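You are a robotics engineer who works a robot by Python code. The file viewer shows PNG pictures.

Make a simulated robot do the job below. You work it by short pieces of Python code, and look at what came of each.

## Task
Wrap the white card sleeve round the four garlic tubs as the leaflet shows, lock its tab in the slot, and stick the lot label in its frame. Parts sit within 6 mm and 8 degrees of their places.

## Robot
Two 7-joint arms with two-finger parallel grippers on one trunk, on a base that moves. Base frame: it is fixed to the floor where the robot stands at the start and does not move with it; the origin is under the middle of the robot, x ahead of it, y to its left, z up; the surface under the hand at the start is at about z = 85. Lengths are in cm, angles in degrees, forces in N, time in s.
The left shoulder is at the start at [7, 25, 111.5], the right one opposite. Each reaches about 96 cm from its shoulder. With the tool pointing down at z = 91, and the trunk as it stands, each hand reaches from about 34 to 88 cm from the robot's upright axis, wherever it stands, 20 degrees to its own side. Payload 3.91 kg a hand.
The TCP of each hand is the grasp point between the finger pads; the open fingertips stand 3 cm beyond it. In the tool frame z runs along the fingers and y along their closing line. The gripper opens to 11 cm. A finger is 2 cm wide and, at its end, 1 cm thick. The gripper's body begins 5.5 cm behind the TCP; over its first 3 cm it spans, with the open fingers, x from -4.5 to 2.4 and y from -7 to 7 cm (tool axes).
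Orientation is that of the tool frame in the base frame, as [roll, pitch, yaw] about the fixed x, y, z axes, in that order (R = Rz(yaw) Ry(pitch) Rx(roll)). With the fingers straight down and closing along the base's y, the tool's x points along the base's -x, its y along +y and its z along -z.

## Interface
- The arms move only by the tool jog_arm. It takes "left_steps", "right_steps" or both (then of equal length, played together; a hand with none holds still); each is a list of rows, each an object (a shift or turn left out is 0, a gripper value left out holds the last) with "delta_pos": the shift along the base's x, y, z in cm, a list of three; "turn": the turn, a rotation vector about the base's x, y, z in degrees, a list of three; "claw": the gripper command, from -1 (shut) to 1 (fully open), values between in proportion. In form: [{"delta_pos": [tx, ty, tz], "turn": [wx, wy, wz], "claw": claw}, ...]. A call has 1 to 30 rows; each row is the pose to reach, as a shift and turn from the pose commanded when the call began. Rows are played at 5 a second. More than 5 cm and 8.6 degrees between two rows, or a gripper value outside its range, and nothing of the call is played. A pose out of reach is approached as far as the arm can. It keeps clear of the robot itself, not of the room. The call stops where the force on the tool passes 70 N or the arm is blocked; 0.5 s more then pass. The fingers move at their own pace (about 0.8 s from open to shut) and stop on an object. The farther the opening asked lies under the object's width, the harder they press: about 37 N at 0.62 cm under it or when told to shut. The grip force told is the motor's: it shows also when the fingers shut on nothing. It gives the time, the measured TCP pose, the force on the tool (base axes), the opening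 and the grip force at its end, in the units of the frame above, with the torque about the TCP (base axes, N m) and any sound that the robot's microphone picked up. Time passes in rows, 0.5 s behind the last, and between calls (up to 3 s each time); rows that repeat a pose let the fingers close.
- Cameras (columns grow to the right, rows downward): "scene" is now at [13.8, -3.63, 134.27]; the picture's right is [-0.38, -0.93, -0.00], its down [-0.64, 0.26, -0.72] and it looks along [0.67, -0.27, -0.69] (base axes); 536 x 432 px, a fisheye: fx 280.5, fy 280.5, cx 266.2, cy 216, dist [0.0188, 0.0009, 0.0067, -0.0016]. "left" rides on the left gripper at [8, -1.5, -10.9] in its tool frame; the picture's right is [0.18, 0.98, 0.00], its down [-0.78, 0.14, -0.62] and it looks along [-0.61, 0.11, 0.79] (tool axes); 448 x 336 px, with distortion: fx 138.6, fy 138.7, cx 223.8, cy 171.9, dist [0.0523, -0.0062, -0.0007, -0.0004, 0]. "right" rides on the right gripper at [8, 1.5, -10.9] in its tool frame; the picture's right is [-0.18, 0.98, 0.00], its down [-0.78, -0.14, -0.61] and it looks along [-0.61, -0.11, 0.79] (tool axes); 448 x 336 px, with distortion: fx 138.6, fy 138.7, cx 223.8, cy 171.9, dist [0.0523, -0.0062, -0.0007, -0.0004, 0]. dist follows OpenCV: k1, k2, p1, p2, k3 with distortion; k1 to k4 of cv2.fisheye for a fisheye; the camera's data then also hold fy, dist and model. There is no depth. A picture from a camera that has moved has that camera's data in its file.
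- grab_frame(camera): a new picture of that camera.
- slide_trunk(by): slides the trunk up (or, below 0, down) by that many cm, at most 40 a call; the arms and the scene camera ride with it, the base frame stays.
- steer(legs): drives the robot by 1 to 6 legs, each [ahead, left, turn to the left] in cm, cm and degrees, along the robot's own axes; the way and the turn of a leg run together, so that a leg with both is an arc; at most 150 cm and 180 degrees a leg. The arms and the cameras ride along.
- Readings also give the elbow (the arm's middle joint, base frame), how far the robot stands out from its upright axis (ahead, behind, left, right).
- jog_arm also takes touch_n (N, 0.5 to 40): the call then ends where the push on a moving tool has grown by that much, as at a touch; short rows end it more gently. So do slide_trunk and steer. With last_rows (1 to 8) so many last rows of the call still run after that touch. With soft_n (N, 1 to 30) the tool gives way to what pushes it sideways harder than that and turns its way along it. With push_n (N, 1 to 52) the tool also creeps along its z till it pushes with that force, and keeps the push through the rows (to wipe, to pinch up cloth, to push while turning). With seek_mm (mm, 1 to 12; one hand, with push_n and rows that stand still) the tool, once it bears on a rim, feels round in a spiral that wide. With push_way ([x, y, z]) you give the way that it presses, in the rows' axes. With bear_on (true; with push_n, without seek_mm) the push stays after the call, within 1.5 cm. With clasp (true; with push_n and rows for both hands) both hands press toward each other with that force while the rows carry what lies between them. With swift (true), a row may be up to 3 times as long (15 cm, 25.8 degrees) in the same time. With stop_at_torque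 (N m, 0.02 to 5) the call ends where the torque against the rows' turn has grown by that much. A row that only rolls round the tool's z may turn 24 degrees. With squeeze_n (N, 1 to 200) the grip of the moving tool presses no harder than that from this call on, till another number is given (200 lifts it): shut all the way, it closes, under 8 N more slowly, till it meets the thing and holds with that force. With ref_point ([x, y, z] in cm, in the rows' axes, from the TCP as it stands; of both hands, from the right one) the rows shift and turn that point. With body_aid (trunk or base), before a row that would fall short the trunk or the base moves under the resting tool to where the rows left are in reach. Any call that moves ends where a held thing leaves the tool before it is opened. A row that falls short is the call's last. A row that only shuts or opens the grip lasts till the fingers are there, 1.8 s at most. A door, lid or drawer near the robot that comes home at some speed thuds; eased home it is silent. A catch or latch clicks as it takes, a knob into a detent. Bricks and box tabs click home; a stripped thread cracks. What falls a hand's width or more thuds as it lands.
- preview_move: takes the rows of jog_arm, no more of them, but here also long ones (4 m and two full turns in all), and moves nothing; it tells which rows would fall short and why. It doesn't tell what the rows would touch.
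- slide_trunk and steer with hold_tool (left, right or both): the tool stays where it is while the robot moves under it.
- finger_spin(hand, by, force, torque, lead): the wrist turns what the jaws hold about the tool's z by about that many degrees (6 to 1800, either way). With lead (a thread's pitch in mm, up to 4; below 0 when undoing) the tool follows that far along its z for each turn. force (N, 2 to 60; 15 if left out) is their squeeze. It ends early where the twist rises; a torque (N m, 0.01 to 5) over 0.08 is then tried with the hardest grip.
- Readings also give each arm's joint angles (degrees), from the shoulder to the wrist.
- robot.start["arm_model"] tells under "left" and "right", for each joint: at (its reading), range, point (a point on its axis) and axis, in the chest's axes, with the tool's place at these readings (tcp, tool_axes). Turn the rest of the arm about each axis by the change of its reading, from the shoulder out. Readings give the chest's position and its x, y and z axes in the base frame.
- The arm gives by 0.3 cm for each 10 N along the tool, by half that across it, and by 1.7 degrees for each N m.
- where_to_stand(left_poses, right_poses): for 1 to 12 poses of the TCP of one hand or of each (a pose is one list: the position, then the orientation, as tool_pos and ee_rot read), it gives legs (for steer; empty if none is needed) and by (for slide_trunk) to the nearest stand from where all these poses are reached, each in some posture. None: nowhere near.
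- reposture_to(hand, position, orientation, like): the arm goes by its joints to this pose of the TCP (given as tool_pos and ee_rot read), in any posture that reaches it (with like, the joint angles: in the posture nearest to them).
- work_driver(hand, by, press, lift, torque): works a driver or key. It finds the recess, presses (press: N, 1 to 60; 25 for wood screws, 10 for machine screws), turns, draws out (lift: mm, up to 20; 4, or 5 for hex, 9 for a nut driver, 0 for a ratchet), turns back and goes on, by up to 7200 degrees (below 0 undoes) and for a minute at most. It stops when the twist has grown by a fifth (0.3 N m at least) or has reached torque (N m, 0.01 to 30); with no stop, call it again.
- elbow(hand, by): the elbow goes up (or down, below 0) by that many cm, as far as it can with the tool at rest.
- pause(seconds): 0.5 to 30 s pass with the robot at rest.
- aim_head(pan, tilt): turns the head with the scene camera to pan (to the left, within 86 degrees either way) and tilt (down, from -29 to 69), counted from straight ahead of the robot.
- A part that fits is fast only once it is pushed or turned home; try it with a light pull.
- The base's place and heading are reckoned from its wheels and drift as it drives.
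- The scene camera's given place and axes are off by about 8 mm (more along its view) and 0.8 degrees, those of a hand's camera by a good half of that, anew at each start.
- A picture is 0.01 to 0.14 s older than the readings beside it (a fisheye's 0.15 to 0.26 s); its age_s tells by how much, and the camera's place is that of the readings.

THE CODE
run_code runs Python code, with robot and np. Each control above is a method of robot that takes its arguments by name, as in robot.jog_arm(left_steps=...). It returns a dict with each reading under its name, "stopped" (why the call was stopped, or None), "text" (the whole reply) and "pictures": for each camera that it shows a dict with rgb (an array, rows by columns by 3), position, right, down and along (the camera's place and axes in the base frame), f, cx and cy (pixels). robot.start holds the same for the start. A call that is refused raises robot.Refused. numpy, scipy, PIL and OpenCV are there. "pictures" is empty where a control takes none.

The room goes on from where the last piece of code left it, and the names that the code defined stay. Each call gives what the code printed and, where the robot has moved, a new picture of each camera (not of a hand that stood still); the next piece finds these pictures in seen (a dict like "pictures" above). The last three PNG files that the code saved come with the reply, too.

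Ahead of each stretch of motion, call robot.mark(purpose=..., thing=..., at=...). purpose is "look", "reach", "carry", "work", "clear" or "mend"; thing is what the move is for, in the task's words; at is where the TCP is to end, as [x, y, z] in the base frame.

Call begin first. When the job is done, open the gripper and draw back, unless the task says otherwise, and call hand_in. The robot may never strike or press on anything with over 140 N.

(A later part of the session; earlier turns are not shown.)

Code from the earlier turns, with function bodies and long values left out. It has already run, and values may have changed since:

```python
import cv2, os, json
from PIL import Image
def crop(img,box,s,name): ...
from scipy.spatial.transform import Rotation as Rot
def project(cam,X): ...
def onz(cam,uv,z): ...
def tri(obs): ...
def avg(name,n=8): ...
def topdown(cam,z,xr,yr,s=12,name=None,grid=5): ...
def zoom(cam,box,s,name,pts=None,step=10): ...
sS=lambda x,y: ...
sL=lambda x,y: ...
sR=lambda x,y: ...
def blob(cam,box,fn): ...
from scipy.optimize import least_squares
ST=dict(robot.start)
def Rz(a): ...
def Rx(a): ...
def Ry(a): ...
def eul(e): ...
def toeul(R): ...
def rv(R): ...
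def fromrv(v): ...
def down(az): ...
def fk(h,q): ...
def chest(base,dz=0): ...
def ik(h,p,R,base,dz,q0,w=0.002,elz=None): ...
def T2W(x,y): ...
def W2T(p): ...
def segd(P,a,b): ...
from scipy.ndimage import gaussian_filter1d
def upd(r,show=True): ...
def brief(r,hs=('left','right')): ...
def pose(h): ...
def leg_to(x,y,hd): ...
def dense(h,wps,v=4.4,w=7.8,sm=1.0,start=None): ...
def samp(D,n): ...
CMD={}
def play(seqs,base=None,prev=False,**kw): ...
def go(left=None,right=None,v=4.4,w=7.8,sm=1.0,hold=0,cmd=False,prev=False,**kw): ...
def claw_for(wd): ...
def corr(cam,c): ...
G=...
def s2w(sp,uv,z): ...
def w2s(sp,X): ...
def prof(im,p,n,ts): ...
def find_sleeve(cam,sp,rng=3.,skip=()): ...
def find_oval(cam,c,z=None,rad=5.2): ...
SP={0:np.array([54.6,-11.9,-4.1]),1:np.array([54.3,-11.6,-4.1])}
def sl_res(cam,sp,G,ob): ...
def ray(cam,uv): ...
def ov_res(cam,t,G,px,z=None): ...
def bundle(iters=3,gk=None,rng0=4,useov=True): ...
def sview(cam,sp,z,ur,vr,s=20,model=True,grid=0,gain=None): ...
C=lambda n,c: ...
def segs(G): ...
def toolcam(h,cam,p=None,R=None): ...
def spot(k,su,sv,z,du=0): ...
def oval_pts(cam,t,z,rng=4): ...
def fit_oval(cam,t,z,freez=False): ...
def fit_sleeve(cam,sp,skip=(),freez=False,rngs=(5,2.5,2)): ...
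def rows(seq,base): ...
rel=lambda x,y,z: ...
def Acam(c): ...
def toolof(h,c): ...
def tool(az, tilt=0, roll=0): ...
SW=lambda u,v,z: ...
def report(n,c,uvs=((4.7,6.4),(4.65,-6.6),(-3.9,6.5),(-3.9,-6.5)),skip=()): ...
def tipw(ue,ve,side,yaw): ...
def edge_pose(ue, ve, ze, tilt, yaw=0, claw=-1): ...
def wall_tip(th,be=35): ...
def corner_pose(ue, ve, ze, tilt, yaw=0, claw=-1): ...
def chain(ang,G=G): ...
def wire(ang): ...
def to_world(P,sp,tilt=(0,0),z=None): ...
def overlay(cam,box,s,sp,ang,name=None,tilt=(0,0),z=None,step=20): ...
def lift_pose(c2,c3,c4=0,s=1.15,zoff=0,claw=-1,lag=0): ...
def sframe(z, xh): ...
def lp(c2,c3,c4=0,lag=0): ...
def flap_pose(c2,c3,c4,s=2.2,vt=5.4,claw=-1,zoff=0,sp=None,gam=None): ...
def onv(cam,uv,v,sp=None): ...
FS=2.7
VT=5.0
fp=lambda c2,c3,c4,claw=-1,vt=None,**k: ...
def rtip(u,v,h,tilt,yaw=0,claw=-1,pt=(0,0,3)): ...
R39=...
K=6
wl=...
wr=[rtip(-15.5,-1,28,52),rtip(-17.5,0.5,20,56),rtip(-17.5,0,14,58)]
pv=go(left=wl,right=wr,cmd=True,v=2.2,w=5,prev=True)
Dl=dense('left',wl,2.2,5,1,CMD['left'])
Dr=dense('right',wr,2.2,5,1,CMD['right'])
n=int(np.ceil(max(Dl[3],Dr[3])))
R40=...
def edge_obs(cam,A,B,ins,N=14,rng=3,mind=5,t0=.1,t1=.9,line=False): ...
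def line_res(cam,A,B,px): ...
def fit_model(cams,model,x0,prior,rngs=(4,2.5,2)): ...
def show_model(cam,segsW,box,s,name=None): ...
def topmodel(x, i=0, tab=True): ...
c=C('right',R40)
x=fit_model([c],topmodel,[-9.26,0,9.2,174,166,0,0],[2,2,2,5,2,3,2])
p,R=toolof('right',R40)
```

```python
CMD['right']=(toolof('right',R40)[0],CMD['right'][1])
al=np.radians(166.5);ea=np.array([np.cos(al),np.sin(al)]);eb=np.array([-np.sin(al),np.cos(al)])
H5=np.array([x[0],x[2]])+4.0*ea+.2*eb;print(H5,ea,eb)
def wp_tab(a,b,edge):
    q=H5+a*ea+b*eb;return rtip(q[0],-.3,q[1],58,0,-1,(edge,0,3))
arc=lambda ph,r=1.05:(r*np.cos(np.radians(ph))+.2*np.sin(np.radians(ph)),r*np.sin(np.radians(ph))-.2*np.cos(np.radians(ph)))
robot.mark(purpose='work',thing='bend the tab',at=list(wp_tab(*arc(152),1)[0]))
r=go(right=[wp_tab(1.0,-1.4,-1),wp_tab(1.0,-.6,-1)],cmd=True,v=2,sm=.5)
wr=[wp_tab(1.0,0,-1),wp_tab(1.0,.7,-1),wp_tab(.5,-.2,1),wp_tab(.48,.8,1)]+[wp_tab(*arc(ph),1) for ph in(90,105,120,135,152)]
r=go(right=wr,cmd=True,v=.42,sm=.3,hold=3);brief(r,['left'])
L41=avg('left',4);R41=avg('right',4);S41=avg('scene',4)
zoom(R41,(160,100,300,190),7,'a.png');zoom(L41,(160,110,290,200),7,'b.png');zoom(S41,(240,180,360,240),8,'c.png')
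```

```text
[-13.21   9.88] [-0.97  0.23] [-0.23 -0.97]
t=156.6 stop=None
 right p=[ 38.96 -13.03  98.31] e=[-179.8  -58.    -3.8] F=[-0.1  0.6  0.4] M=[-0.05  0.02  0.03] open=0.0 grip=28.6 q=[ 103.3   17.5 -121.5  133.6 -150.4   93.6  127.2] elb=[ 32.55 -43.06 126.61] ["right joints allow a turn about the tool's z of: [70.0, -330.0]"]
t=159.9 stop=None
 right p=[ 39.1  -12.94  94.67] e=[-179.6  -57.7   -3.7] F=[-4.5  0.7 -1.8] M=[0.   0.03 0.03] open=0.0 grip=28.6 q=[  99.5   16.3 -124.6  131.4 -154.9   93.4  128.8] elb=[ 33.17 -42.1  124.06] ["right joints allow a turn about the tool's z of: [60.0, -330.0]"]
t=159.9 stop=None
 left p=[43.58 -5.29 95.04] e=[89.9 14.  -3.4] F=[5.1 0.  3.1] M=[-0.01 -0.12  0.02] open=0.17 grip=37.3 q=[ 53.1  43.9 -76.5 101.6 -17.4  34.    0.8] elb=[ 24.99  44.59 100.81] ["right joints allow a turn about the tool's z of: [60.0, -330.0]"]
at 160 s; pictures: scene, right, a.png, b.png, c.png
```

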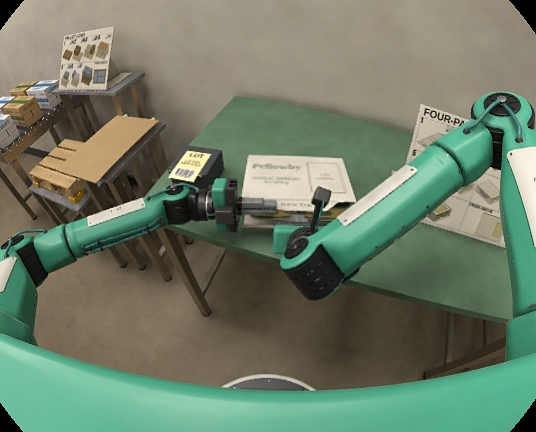

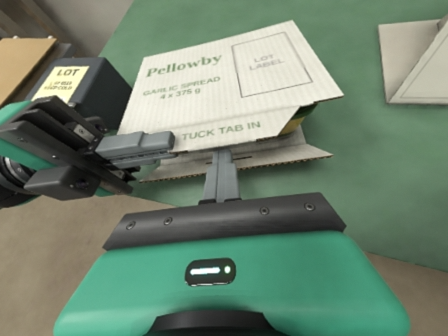

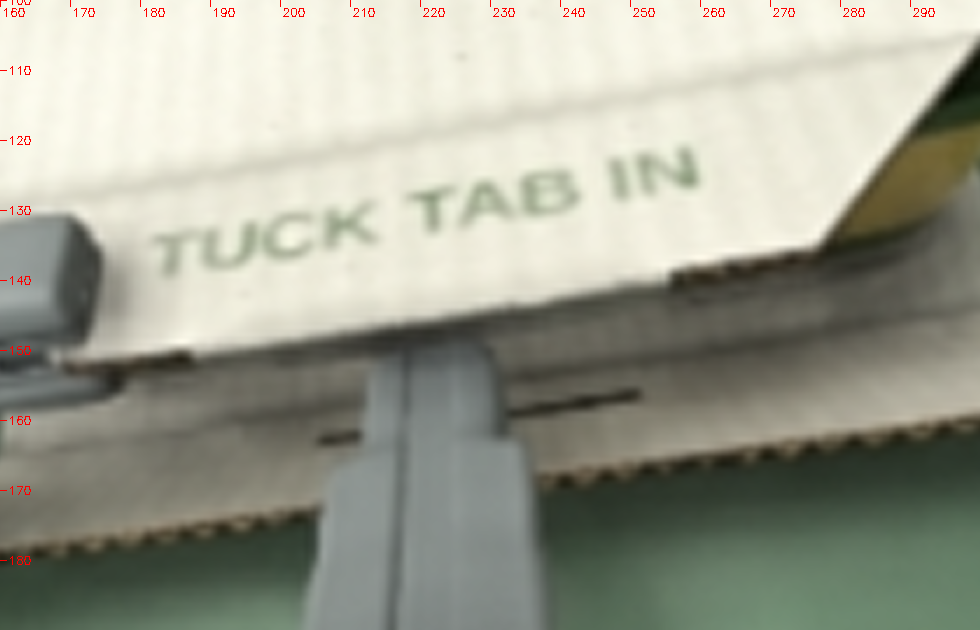

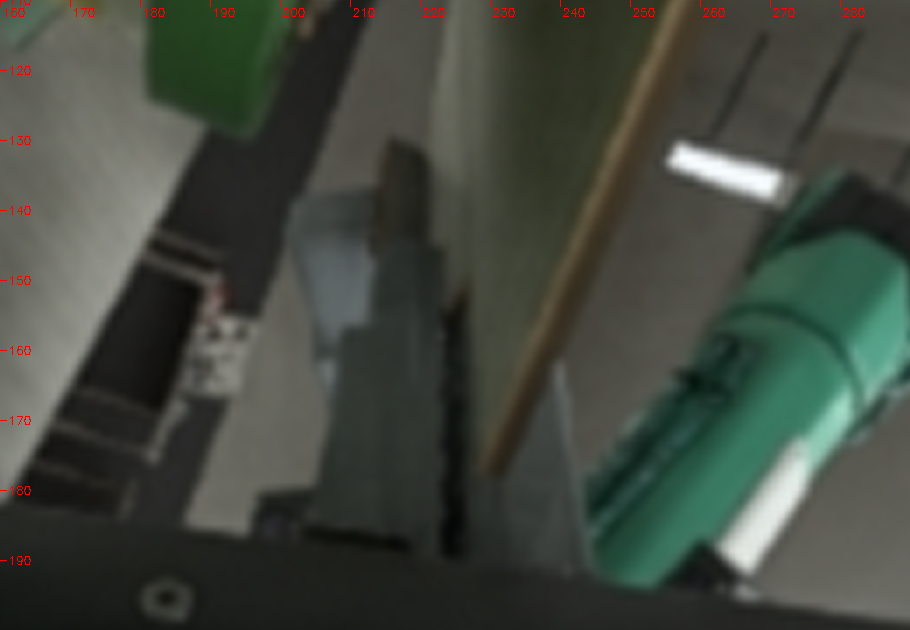

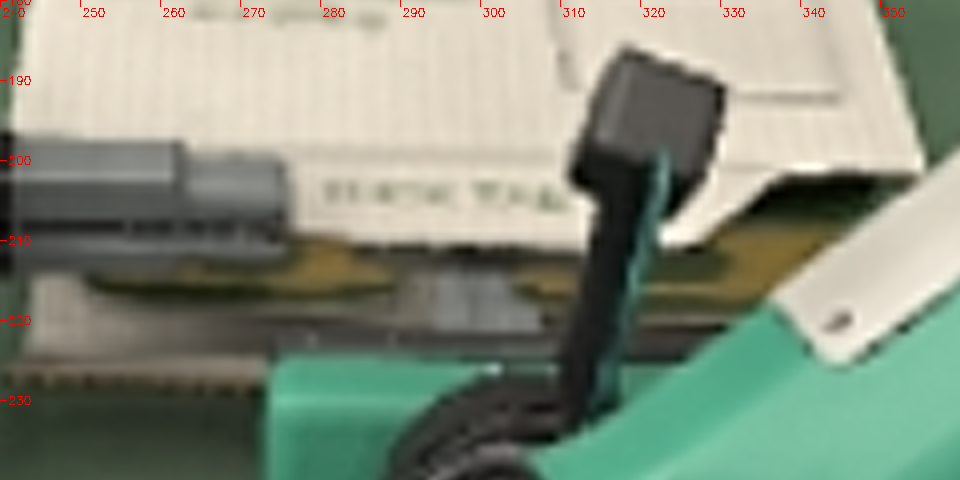

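```python
def tab_px(Lc,ph,v,r=1.5,o=0):
    tc=toolcam('left',C('left',Lc),*toolof('left',Lc))
    # tool frame: +x toward the top panel, z toward -v; inner side found from flap_pose
    Rf=fp(88,86,-8)[1];inner=Rf.T@(Rz(SP[K][2])@[eb[0],0,eb[1]]);a=np.array([-1.,0,0]);f=np.radians(ph)
    H=np.array([-(4-FS),0,3+VT-v])+inner*.1
    return project(tc,H+r*(a*np.cos(f)+inner*np.sin(f))+o*(a*np.sin(f)-inner*np.cos(f)))
for ph in(60,75,90,105,120,135,150): print(ph,tab_px(L41,ph,-2.75),tab_px(L41,ph,-2.75,o=.2),tab_px(L41,ph,2.75))
robot.mark(purpose='clear',thing='tab of the sleeve',at=list(wp_tab(3,.3,1)[0]))
r=go(right=[wp_tab(0,1.0,1),wp_tab(1.2,.9,1),wp_tab(2.8,.2,1)],cmd=True,v=1,sm=.4,hold=1)
L42=avg('left',6);R42=avg('right',6)
zoom(L42,(190,120,240,170),16,'b.png',pts=[tab_px(L42,ph,-2.75) for ph in range(60,151,15)],step=5);zoom(R42,(160,100,300,190),7,'a.png')
```

```text
60 [213.48 138.5 ] [213.92 139.54] [211.04 155.33]
75 [212.89 136.35] [213.04 137.48] [210.29 152.93]
90 [212.89 134.12] [212.73 135.25] [210.26 150.41]
105 [213.5  131.95] [213.04 133.01] [210.98 147.96]
120 [214.7  130.01] [213.96 130.91] [212.44 145.75]
135 [216.42 128.44] [215.44 129.12] [214.53 143.97]
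150 [218.53 127.37] [217.38 127.77] [217.13 142.75]
t=161.3 stop=None
 right p=[ 35.93 -12.63  96.17] e=[-179.6  -58.    -3.9] F=[ 0.6 -0.5  0.3] M=[-0.02  0.01  0.01] open=0.0 grip=28.6 q=[  99.9   14.9 -123.   136.2 -152.8   98.9  130.9] elb=[ 33.13 -41.42 124.16] ["right joints allow a turn about the tool's z of: [60.0, -340.0]"]
at 161 s; pictures: scene, right, b.png, a.png
```

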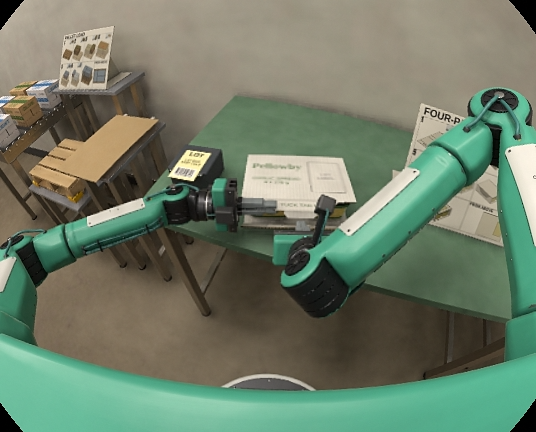

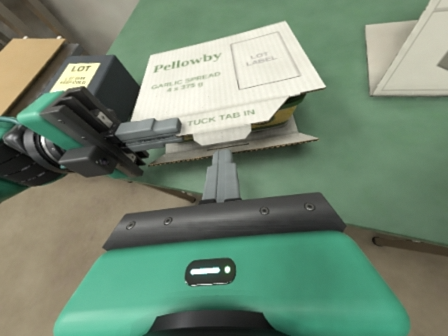

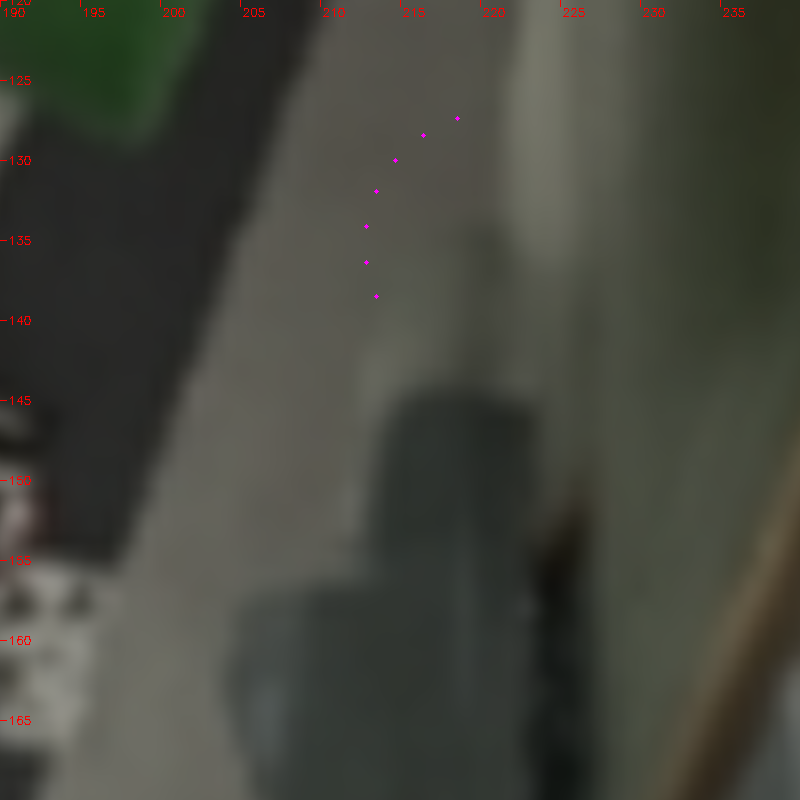

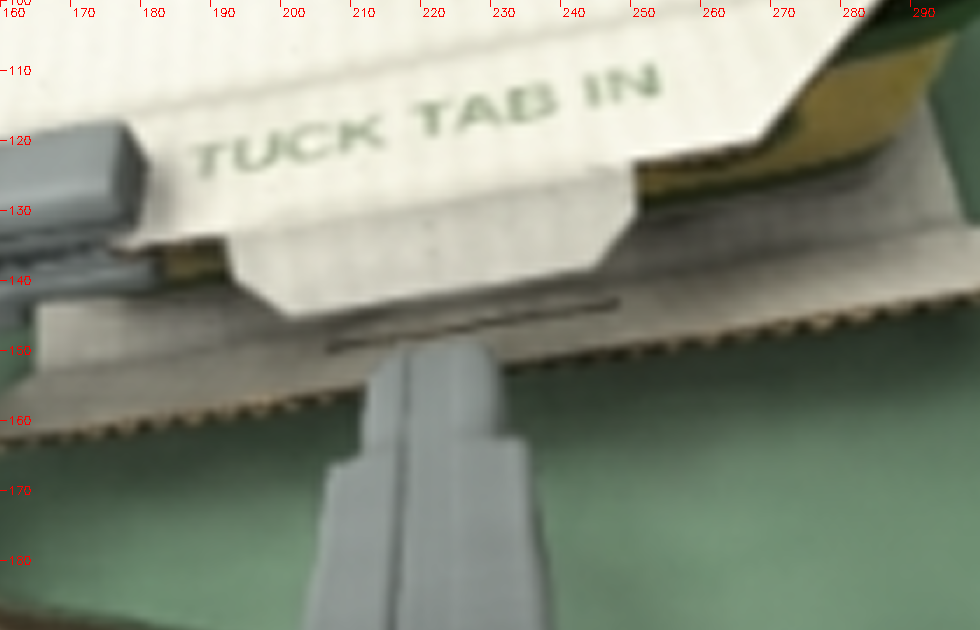

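```python
def topmodel2(x,i=0):
    S=topmodel(x[:7],tab=False)
    Rm=Rz(SP[K][2]+x[5])@Rx(x[6]);o=SW(x[0],x[1],G['z']+x[2]);d=lambda a:np.array([np.cos(np.radians(a)),0,np.sin(np.radians(a))]);ev=np.array([0,1.,0])
    Hh=4*d(x[4])+.2*d(x[4]+90)
    Tb=lambda s,v:o+Rm@(Hh+d(x[4]+x[7])*s-.2*d(x[4]+x[7]+90)+ev*v);m=Tb(.5,0)
    return S+[(Tb(1.5,-2.7),Tb(1.5,2.7),m,dict(N=12)),(Tb(.7,-3.52),Tb(1.5,-2.75),m,dict(N=3,t0=.3,t1=.7)),(Tb(.7,3.52),Tb(1.5,2.75),m,dict(N=3,t0=.3,t1=.7))]
c=C('right',R42)
x2=fit_model([c],topmodel2,[*x,55],[2,2,2,5,.7,3,2,100]);print(x2)
show_model(c,topmodel2(x2),(160,90,300,170),8,'a.png')
f=lambda im:np.clip((im.astype(float)-50)*3,0,255).astype(np.uint8)
a=f(zoom(L41,(200,120,235,165),16,None,step=0));b=f(zoom(L42,(200,120,235,165),16,None,step=0))
for im,Lc in((a,L41),(b,L42)):
    for ph in range(30,151,15):
        q=(tab_px(Lc,ph,-2.75)-[200,120])*16;cv2.circle(im,tuple(q.astype(int)),2,(255,0,255),-1);cv2.putText(im,str(ph),(int(q[0])-34,int(q[1])+4),0,.4,(255,0,255),1)
Image.fromarray(np.hstack([a,b])).save('b.png')
```

```text
n [[14, 14, 14, 5, 4, 8, 3, 12, 3, 3]] med 0.09
[ -9.04  -0.38   9.32 172.75 168.11  -0.42   0.36  63.6 ]
at 161 s; pictures: a.png, b.png
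```

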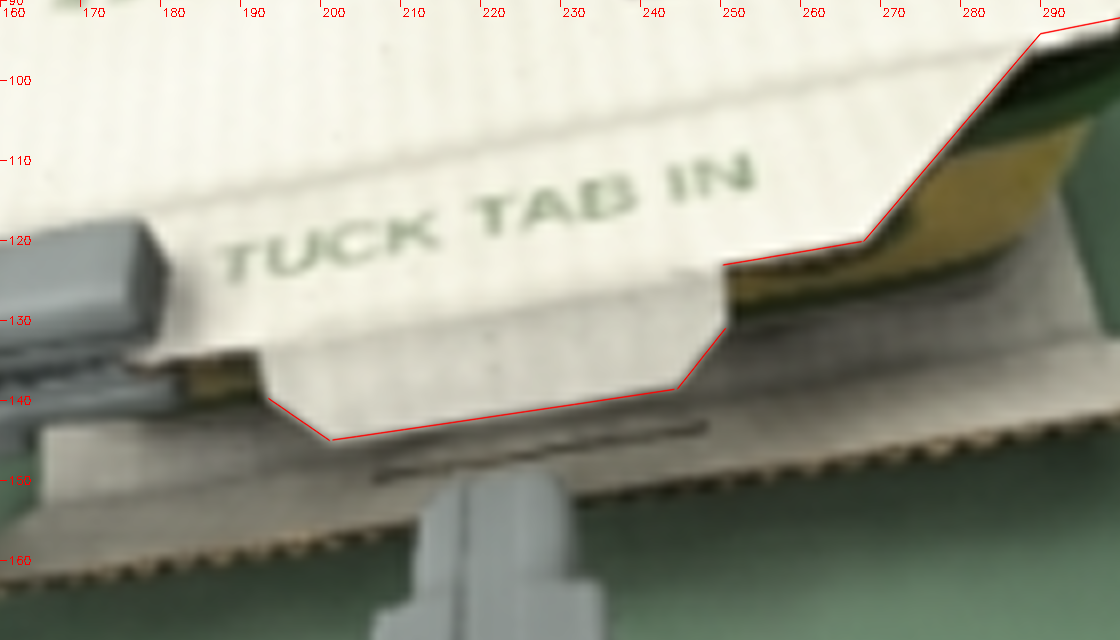

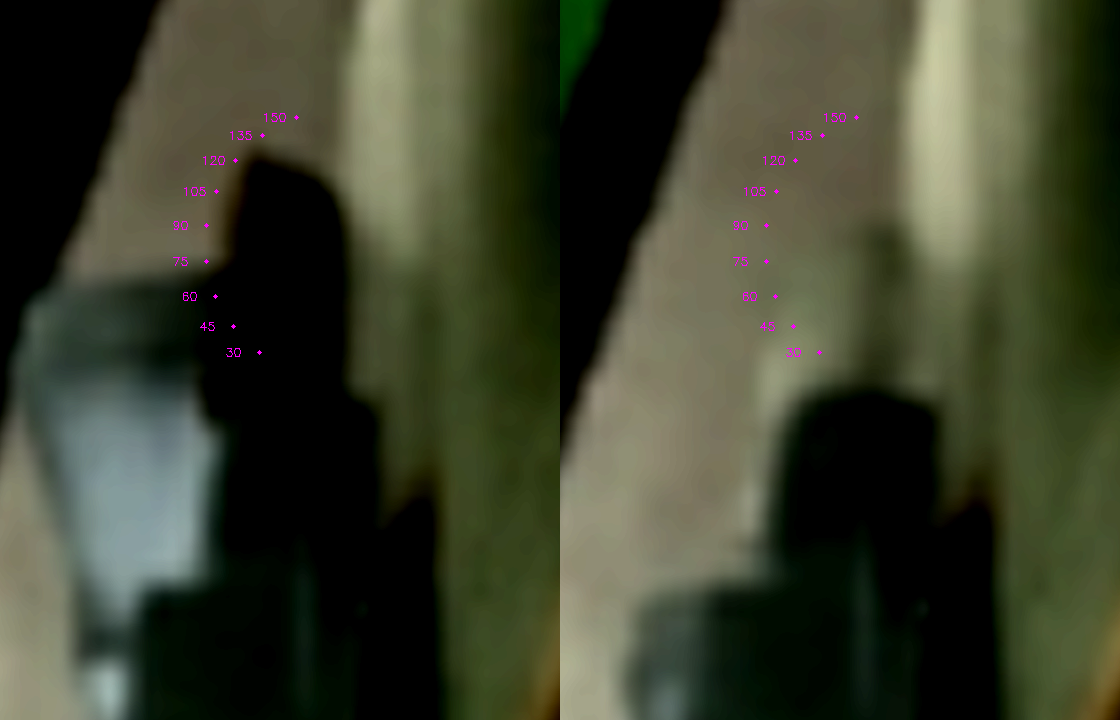

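```python
AN=(88,68,-6);al=np.radians(sum(AN));ea=np.array([np.cos(al),np.sin(al)]);eb=np.array([-np.sin(al),np.cos(al)])
H5=chain((0,*AN,0))[2][3]+[.15,.3];print(H5)
def jaw(a,b,w):
    R=sframe((-ea[0],0,-ea[1]),(0,1,0));q=H5+a*ea+b*eb
    return (SW(q[0],-.35,G['z']+q[1])-3*R[:,2],R,claw_for(w))
wl=[fp(88,77,-7),fp(*AN)];wr=[(jaw(7,-.5,1.5)[0]+[0,0,-3],Rot.from_matrix([CMD['right'][1],jaw(0,0,1)[1]]).mean().as_matrix(),claw_for(1)),jaw(3.2,.15,1.5)]
pv=go(left=wl,right=wr,cmd=True,v=2,w=7.5,prev=True)
robot.mark(purpose='reach',thing='tab of the sleeve',at=list(jaw(-1.8,.15,1.5)[0]))
if 'fall short' not in pv['text']:
    r=go(left=wl,right=wr,cmd=True,v=2,w=7.5,sm=.8,hold=1)
    R43=avg('right',6);L43=avg('left',4);c=C('right',R43)
    x0=[*(chain((0,*AN,0))[2][2]+[.2,.5])[[0]],-.38,chain((0,*AN,0))[2][2][1]+.5,155,151.5,-.4,.3,63]
    show_model(c,topmodel2(np.array(x0)),(100,20,340,200),5,'a.png')
```

```text
[-11.05  16.79]
preview 15 every row is in reach
t=165.1 stop=None
 left p=[ 45.36  -5.41 101.24] e=[90.2 29.9 -3.6] F=[1.  1.7 1.1] M=[ 0.06 -0.15  0.24] open=0.17 grip=36.5 q=[ 64.4  45.2 -81.7 103.5 -11.3  32.3  19.4] elb=[ 27.    44.81 105.9 ]
 right p=[ 38.5  -12.94 104.84] e=[120.   -0.3  86.3] F=[0.7 0.2 0. ] M=[0.02 0.03 0.03] open=1.45 grip=0.0 q=[ 132.6    3.8 -133.8  136.8 -136.1   75.9   56.2] elb=[ 25.63 -33.33 144.57] ["left joints allow a turn about the tool's z of: [230.0, -210.0]", "right joints allow a turn about the tool's z of: [170.0, -70.0]"]
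at 165 s; pictures: scene, right, left, a.png
```

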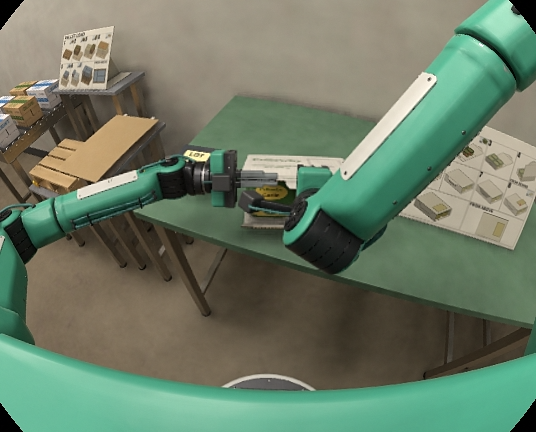

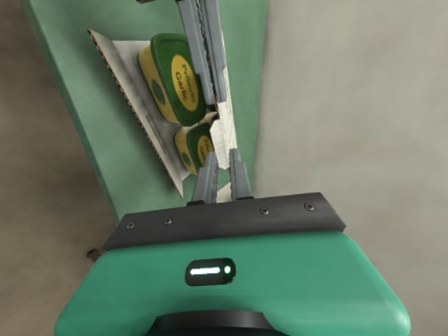

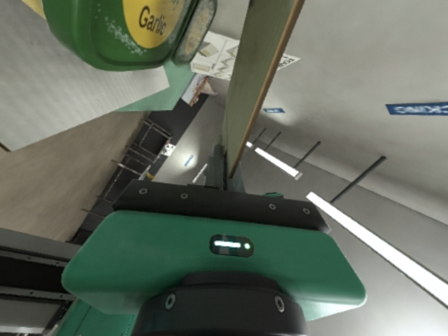

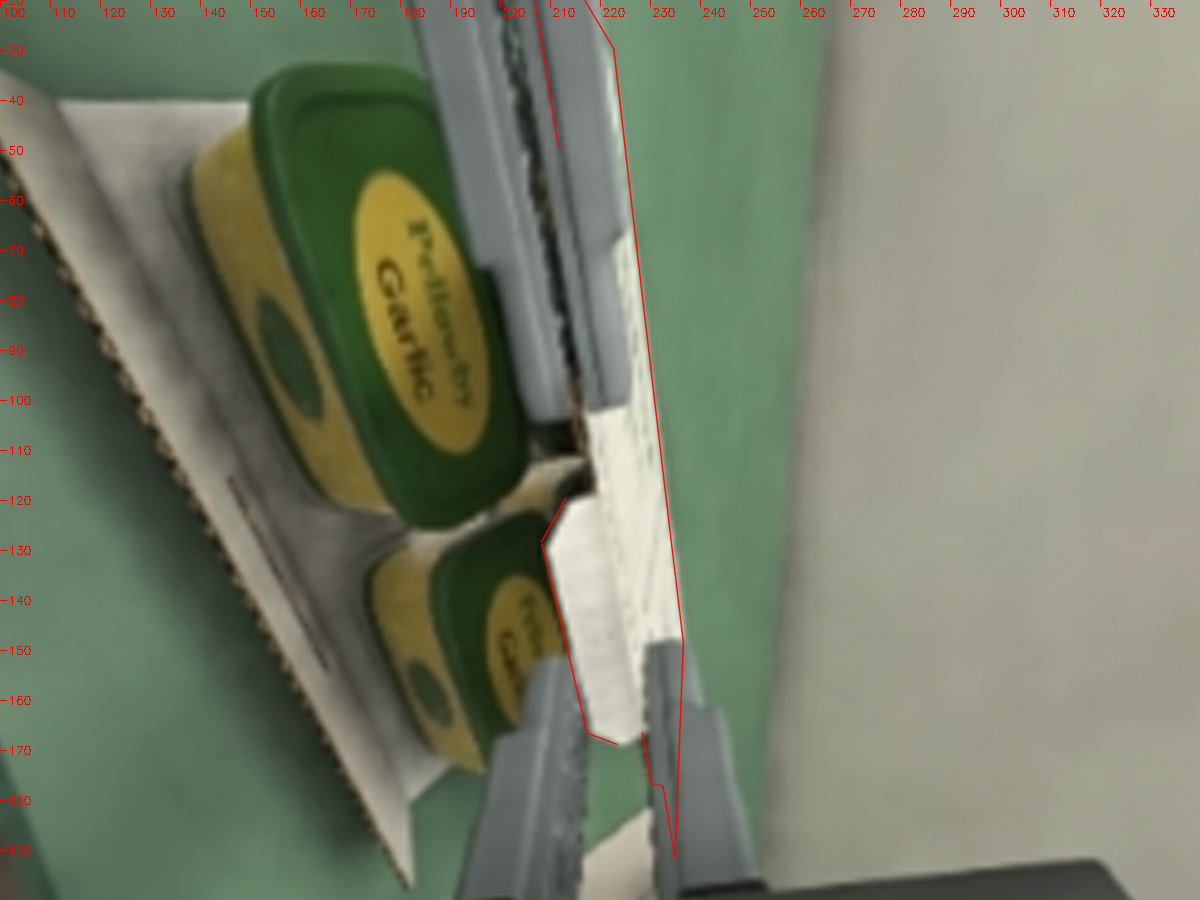

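```python
p,R=toolof('right',R43);q=(w2s(SP[K],p+3*R[:,2])-[0,0,G['z']])[[0,2]]-np.array([-11.15,16.73]);print('tip a,b',q@ea,q@eb)
o=ST['right_opening']/2;print(project(c,p+np.array([[1,o,3],[1,-o,3],[-1,o,3],[-1,-o,3]])@R.T))
db=.15-q@eb+.05;da=3.2-q@ea;print(da,db)
robot.mark(purpose='work',thing='crease the tab',at=list(jaw(-1.8,.1,.6)[0]))
r=go(right=[jaw(1.2+da,.2+db,1.6),jaw(-1.8+da,.17+db,1.5)],cmd=True,v=.6,sm=.4);brief(r,['left'])
R44=avg('right',3);L44=avg('left',3)
zoom(R44,(170,100,270,200),7,'a.png')
```

```text
tip a,b 2.9889140040269817 0.05426140715793914
[[227.06 147.3 ]
 [214.16 149.29]
 [229.72 162.27]
 [217.74 163.97]]
0.21108599597301847 0.14573859284206087
t=167.2 stop=None
 right p=[ 42.37 -13.11 102.21] e=[120.3   0.   86.4] F=[-2.4  0.4 -1.7] M=[ 0.04  0.11 -0.01] open=1.56 grip=1.3 q=[ 126.4    6.  -135.8  130.9 -141.    74.9   52.1] elb=[ 28.1  -35.02 141.12] ["right joints allow a turn about the tool's z of: [170.0, -240.0]"]
t=167.2 stop=None
 left p=[ 45.54  -5.42 101.27] e=[90.  29.9 -3.6] F=[5.2 1.2 1.8] M=[-0.13 -0.05 -0.08] open=0.17 grip=36.9 q=[ 64.3  45.1 -81.7 103.4 -11.2  32.3  19.4] elb=[ 27.17  45.09 105.91] ["right joints allow a turn about the tool's z of: [170.0, -240.0]"]
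at 167 s; pictures: scene, right, a.png
```

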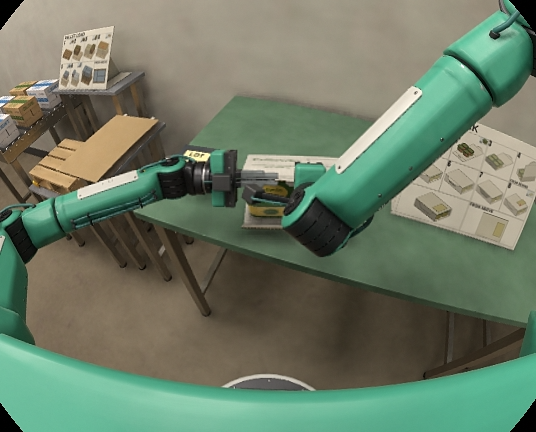

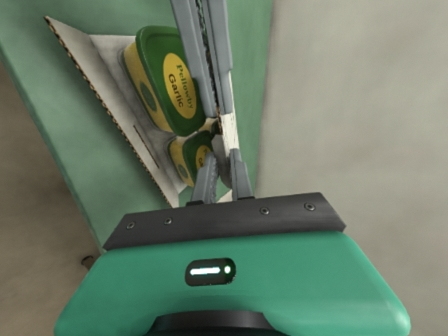

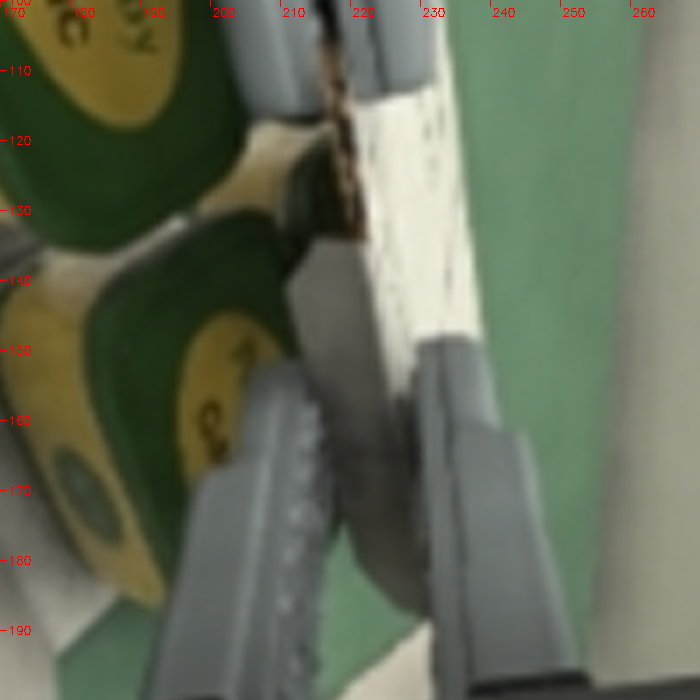

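```python
a0=-1.8+da
r=play({'right':[jaw(a0,.1+db,1.1),jaw(a0,.0+db,.6),jaw(a0,.0+db,.6),jaw(a0,.0+db,.6),jaw(a0,.0+db,.6)]},base=CMD);brief(r,['left'])
R45=avg('right',3)
zoom(R45,(170,100,270,200),7,'a.png')
```

```text
t=169.2 stop=stopped in row 5 (right hand): the held thing left the tool; the commanded pose is now the measured one
 right p=[ 42.65 -13.24 102.41] e=[120.2   0.1  86.4] F=[ 0.3  0.2 -0.3] M=[ 0.01  0.   -0.05] open=0.61 grip=1.9 q=[ 126.6    6.2 -135.8  130.7 -141.    74.7   51.7] elb=[ 27.95 -35.42 140.9 ] ["right joints allow a turn about the tool's z of: [170.0, -240.0]", 'stopped in row 5 (right hand): the held thing left the tool; the commanded pose is now the measured one']
t=169.2 stop=stopped in row 5 (right hand): the held thing left the tool; the commanded pose is now the measured one
 left p=[ 45.41  -5.45 101.3 ] e=[89.9 29.8 -3.6] F=[0.8 0.5 1. ] M=[ 0.   -0.13  0.02] open=0.17 grip=37.4 q=[ 64.2  45.1 -81.6 103.4 -11.2  32.3  19.2] elb=[ 27.31  44.97 106.14] ["right joints allow a turn about the tool's z of: [170.0, -240.0]", 'stopped in row 5 (right hand): the held thing left the tool; the commanded pose is now the measured one']
at 169 s; pictures: scene, right, a.png
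```

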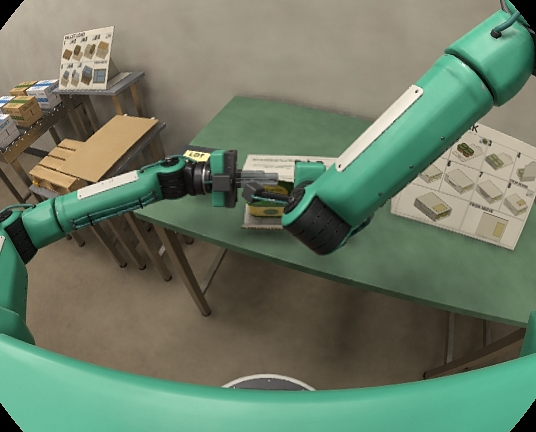

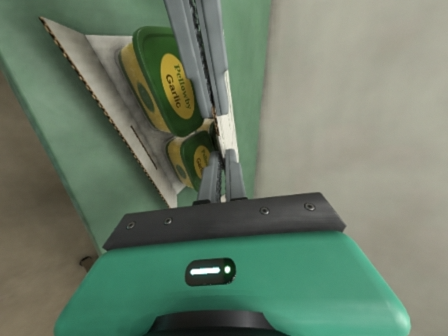

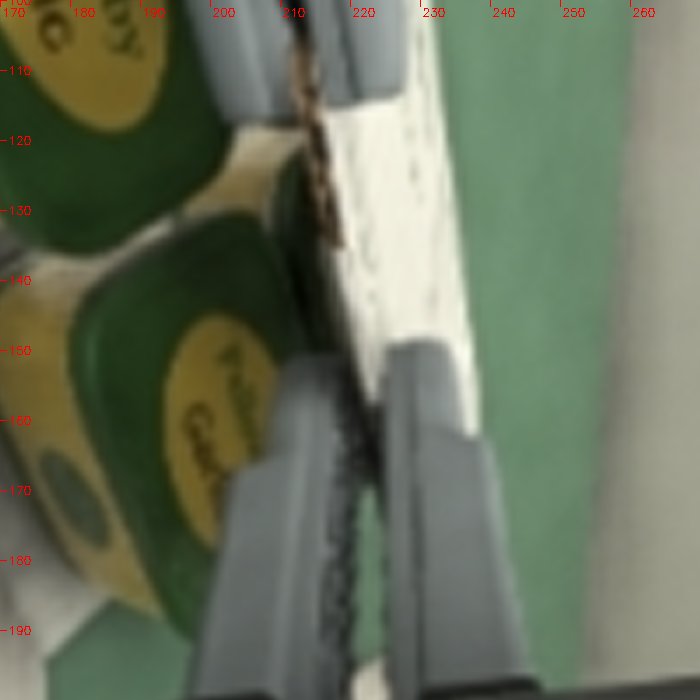

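```python
CMD['right']=jaw(a0,db,.6)[:2]
robot.mark(purpose='clear',thing='tab of the sleeve',at=list(jaw(4,.3,2)[0]))
r=go(right=[jaw(a0+.2,.55+db,2.6),jaw(4,.55+db,2.6)],cmd=True,v=1.5,sm=.4)
R46=avg('right',6);L46=avg('left',6);c=C('right',R46)
def tabmodel(x,i=0):
    S=topmodel2(x);return [S[0],S[1]]+S[7:]
x0=np.array([-7.54,-.38,15.0,155,151.5,-.4,.3,85])
show_model(c,topmodel2(x0),(170,60,270,190),8,'a.png')
b=f(zoom(L46,(200,120,235,165),16,None,step=0))
for ph in range(30,151,15):
    al_=np.radians(166.5);ebk=eb;eb=np.array([-np.sin(al_),np.cos(al_)]);q=(tab_px(L46,ph,-2.75)-[200,120])*16;eb=ebk;cv2.circle(b,tuple(q.astype(int)),2,(255,0,255),-1);cv2.putText(b,str(ph),(int(q[0])-34,int(q[1])+4),0,.4,(255,0,255),1)
Image.fromarray(np.hstack([zoom(L46,(200,120,235,165),16,None,step=0),b])).save('b.png')
```

```text
t=170.6 stop=None
 right p=[ 37.39 -12.73 104.83] e=[120.2   0.3  86.4] F=[-0.2  0.5 -0.8] M=[-0.02 -0.01  0.  ] open=2.59 grip=0.1 q=[ 129.9    5.5 -131.1  137.9 -135.9   79.8   54.2] elb=[ 26.99 -34.33 143.29] ["right joints allow a turn about the tool's z of: [170.0, -80.0]"]
at 171 s; pictures: scene, right, a.png, b.png
```

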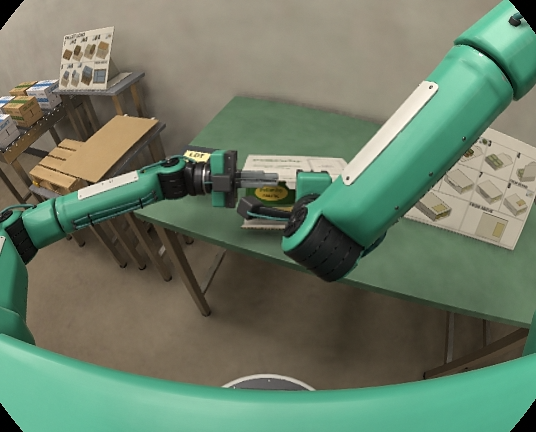

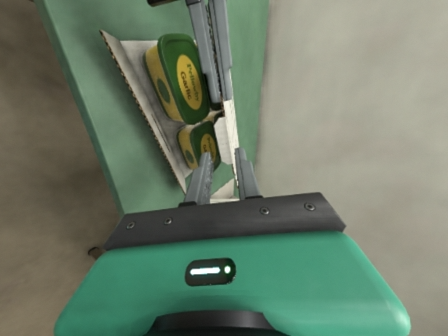

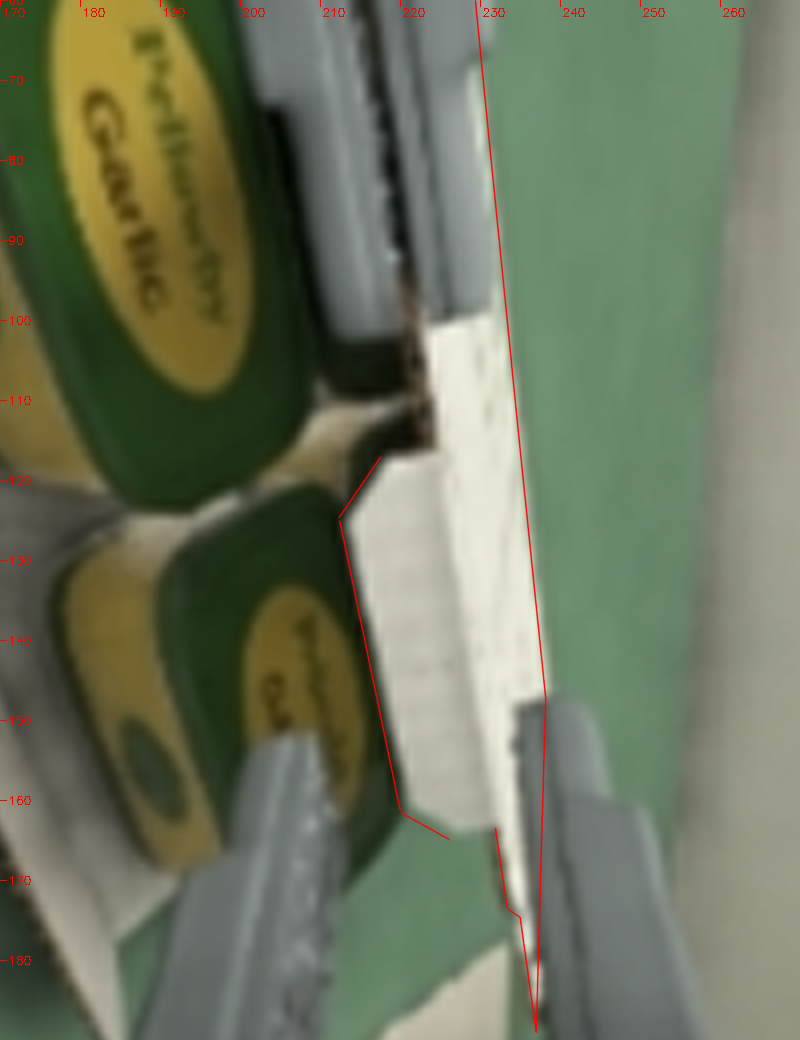

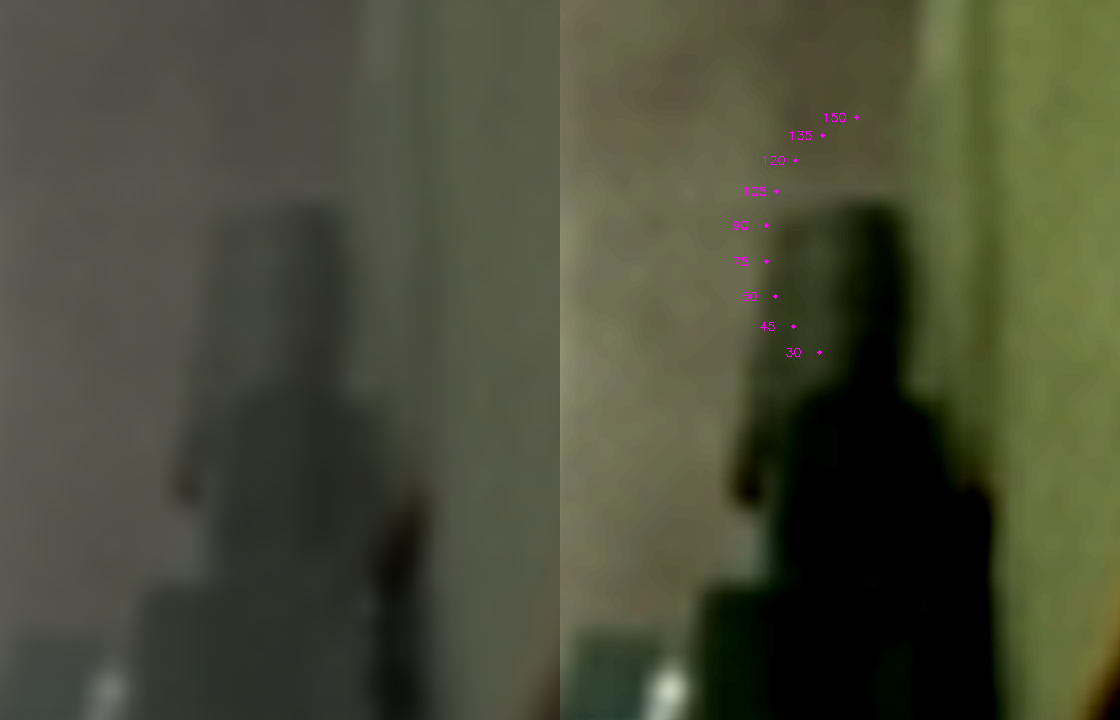

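```python
def top_pt(c2,c3,s=15.5,gap=0.):
    P=chain((0,c2,c3,0,0))[2];a=np.radians(c2+c3);t=np.array([np.cos(a),np.sin(a)]);n=np.array([np.sin(a),-np.cos(a)])
    return P[1]+s*t+(.2+gap)*n
RV=-4.;RZ=.25
def press(c2,c3,gap=0.,s=15.5):
    q=top_pt(c2,c3,s,gap);R=tool(SP[K][2]+10);return (SW(q[0]+.15,RV,G['z']+q[1]+RZ)-R@[-1.1,0,3],R,-1)
wl=[fp(84,66,15),fp(79,64,45),fp(74,64,80),fp(72,64,105),fp(72,64,126)]
pr0=press(72,64,1.0)
wr=[(SW(-15,-3,G['z']+27),Rot.from_matrix([CMD['right'][1],pr0[1]]).mean([.6,.4]).as_matrix(),-1),(SW(0,RV,G['z']+28),pr0[1],-1),pr0]
pv=go(left=wl,right=wr,cmd=True,v=3,w=7,prev=True)
robot.mark(purpose='work',thing='crease the flap',at=list(wl[-1][0]))
if 'fall short' not in pv['text']:
    r=go(left=wl,right=wr,cmd=True,v=3,w=7,sm=.8,hold=2)
    S47=avg('scene',4);L47=avg('left',4);R47=avg('right',4)
    overlay(C('scene',S47),(160,90,380,260),5,SP[K]+[.1,-.1,.05],(46,72,64,126,93),'c.png',z=85.27)
    overlay(C('left',L47),(100,0,448,230),3.3,SP[K],(46,72,64,126,93),'b.png')
```

```text
preview 19 every row is in reach
t=174.7 stop=None
 left p=[ 52.64  -5.95 102.17] e=[ 90.8 -81.4  -4.6] F=[ 0.7  1.  -1.6] M=[0.24 0.17 0.  ] open=0.17 grip=36.6 q=[ 51.   33.6 -55.1  89.5 -40.6  47.4 -69.6] elb=[27.02 38.86 98.14]
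 right p=[ 56.91 -17.61 106.31] e=[-180.    -0.1    6.6] F=[-0.1  0.4  0.3] M=[0.   0.01 0.  ] open=0.04 grip=28.9 q=[ 113.8   17.7 -118.1   77.4  -63.    76.4   40.5] elb=[ 30.4  -42.74 133.29] ["left joints allow a turn about the tool's z of: [120.0, -310.0]", "right joints allow a turn about the tool's z of: [140.0, -210.0]"]
at 175 s; pictures: scene, right, left, c.png, b.png
```

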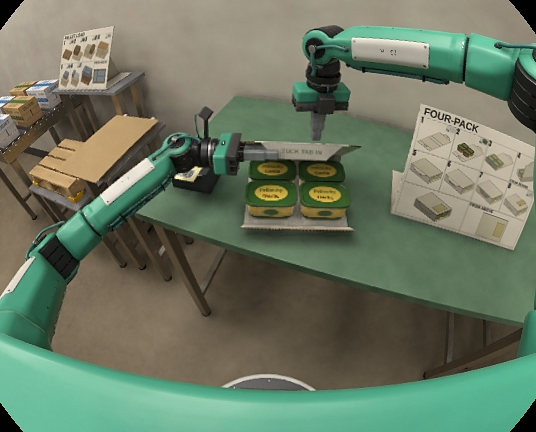

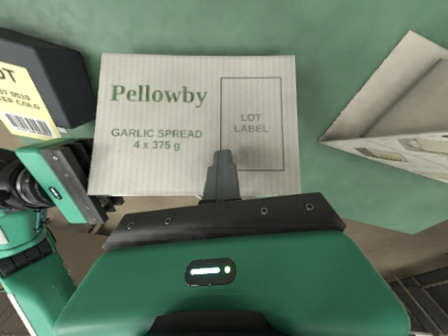

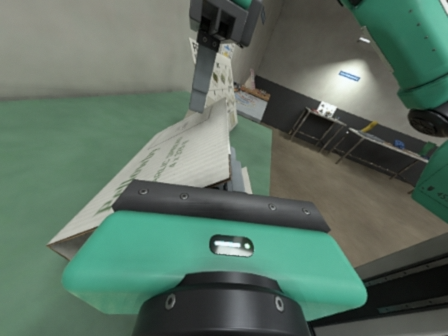

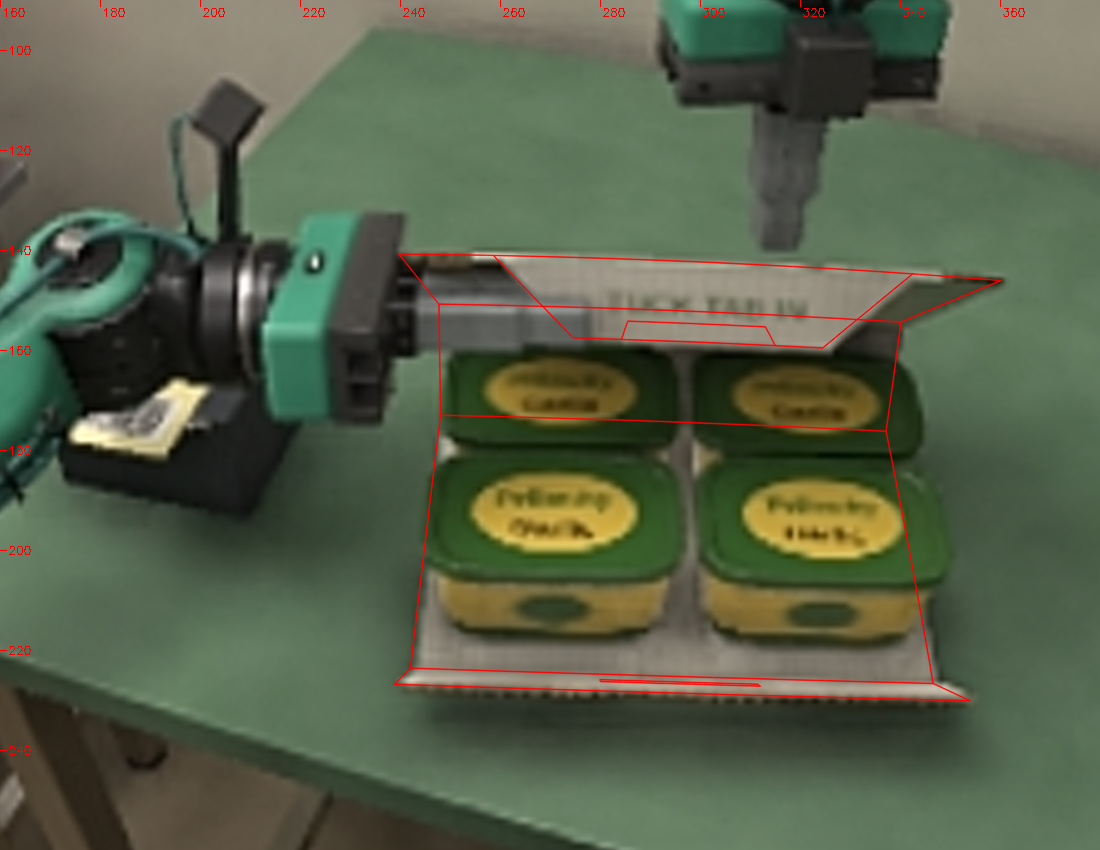

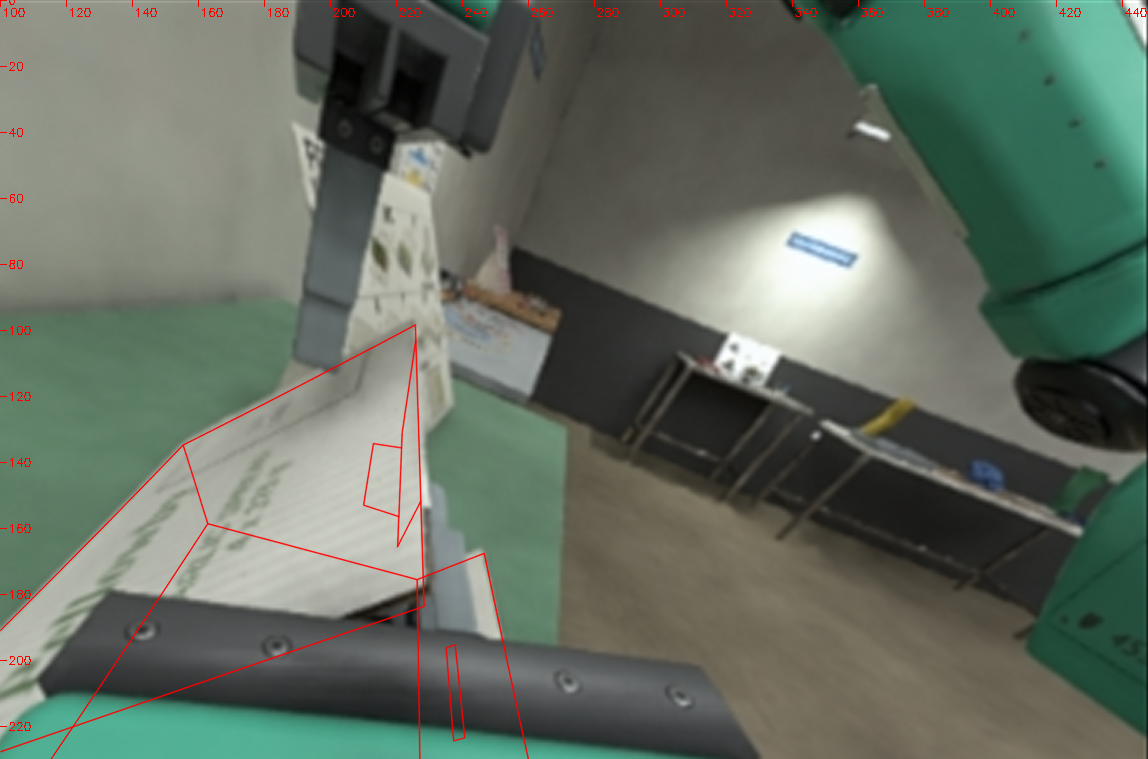

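```python
RW=sframe((.735,-.42,-.53),(0,0,1));ys=np.sign((RW[:,1]@Rz(SP[K][2]))[0])
def lpush(u,v,h,R=None,claw=-1):
    R=RW if R is None else R;return (SW(u,v,G['z']+h)-R@[1,ys,3],R,claw)
def wall(th,r=5.4,v=11.2):
    t=np.radians(th);return lpush(-9.25-r*np.cos(t)-.15*np.sin(t),v,r*np.sin(t)-.15*np.cos(t))
robot.mark(purpose='work',thing='hold the top of the sleeve down',at=list(press(72,64,0)[0]))
r=go(left=[fp(72,64,95),fp(72,64,68)],right=[press(72,64,.05)],cmd=True,v=3,w=7.5,sm=.6)
p,R=CMD['left'];co=claw_for(1.8)
robot.mark(purpose='clear',thing='flap of the sleeve',at=list(p-3.5*R[:,0]-2.5*R[:,2]))
r=play({'left':[(p,R,co),(p,R,co),(p-1.2*R[:,0]-.9*R[:,2],R,co),(p-3.5*R[:,0]-2.5*R[:,2],R,co)]},base=CMD);brief(r,['right'])
S48=avg('scene',4);L48=avg('left',4);R48=avg('right',6)
overlay(C('scene',S48),(160,90,380,260),5,SP[K]+[.1,-.1,.05],(46,72,64,68,93),'c.png',z=85.27)
overlay(C('left',L48),(60,0,408,230),3.3,SP[K],(46,72,64,68,93),'b.png');
```

```text
t=177.0 stop=None
 left p=[ 50.76  -5.66 103.89] e=[ 90.1 -24.2  -3.6] F=[ 0.7  1.8 -0.7] M=[0.04 0.06 0.04] open=0.17 grip=36.6 q=[ 58.9  39.3 -67.1  94.8 -27.8  40.1 -18.5] elb=[ 27.85  41.83 102.52]
 right p=[ 56.23 -17.52 105.74] e=[-180.    -0.1    6.5] F=[-0.1  0.6 -0.2] M=[-0.03 -0.03  0.02] open=0.04 grip=29.0 q=[ 113.7   18.2 -118.3   79.1  -63.5   75.6   41.5] elb=[ 29.9  -43.18 133.32] ["left joints allow a turn about the tool's z of: [180.0, -250.0]", "right joints allow a turn about the tool's z of: [140.0, -210.0]"]
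t=179.1 stop=None
 left p=[ 47.85  -3.07 102.42] e=[ 89.8 -23.9  -3.7] F=[-0.1 -0.5  0.4] M=[ 0.   -0.03  0.  ] open=1.77 grip=0.0 q=[ 56.   44.5 -67.2 100.2 -25.7  39.3 -21.4] elb=[ 25.69  44.88 102.47] ["left joints allow a turn about the tool's z of: [180.0, -250.0]"]
t=179.1 stop=None
 right p=[ 56.24 -17.52 105.74] e=[-180.    -0.1    6.5] F=[ 0.6 -2.   1. ] M=[-0.01  0.02 -0.01] open=0.04 grip=28.9 q=[ 113.8   18.2 -118.2   79.   -63.5   75.7   41.4] elb=[ 30.18 -42.96 133.18] ["left joints allow a turn about the tool's z of: [180.0, -250.0]"]
at 179 s; pictures: scene, right, left, c.png, b.png
```

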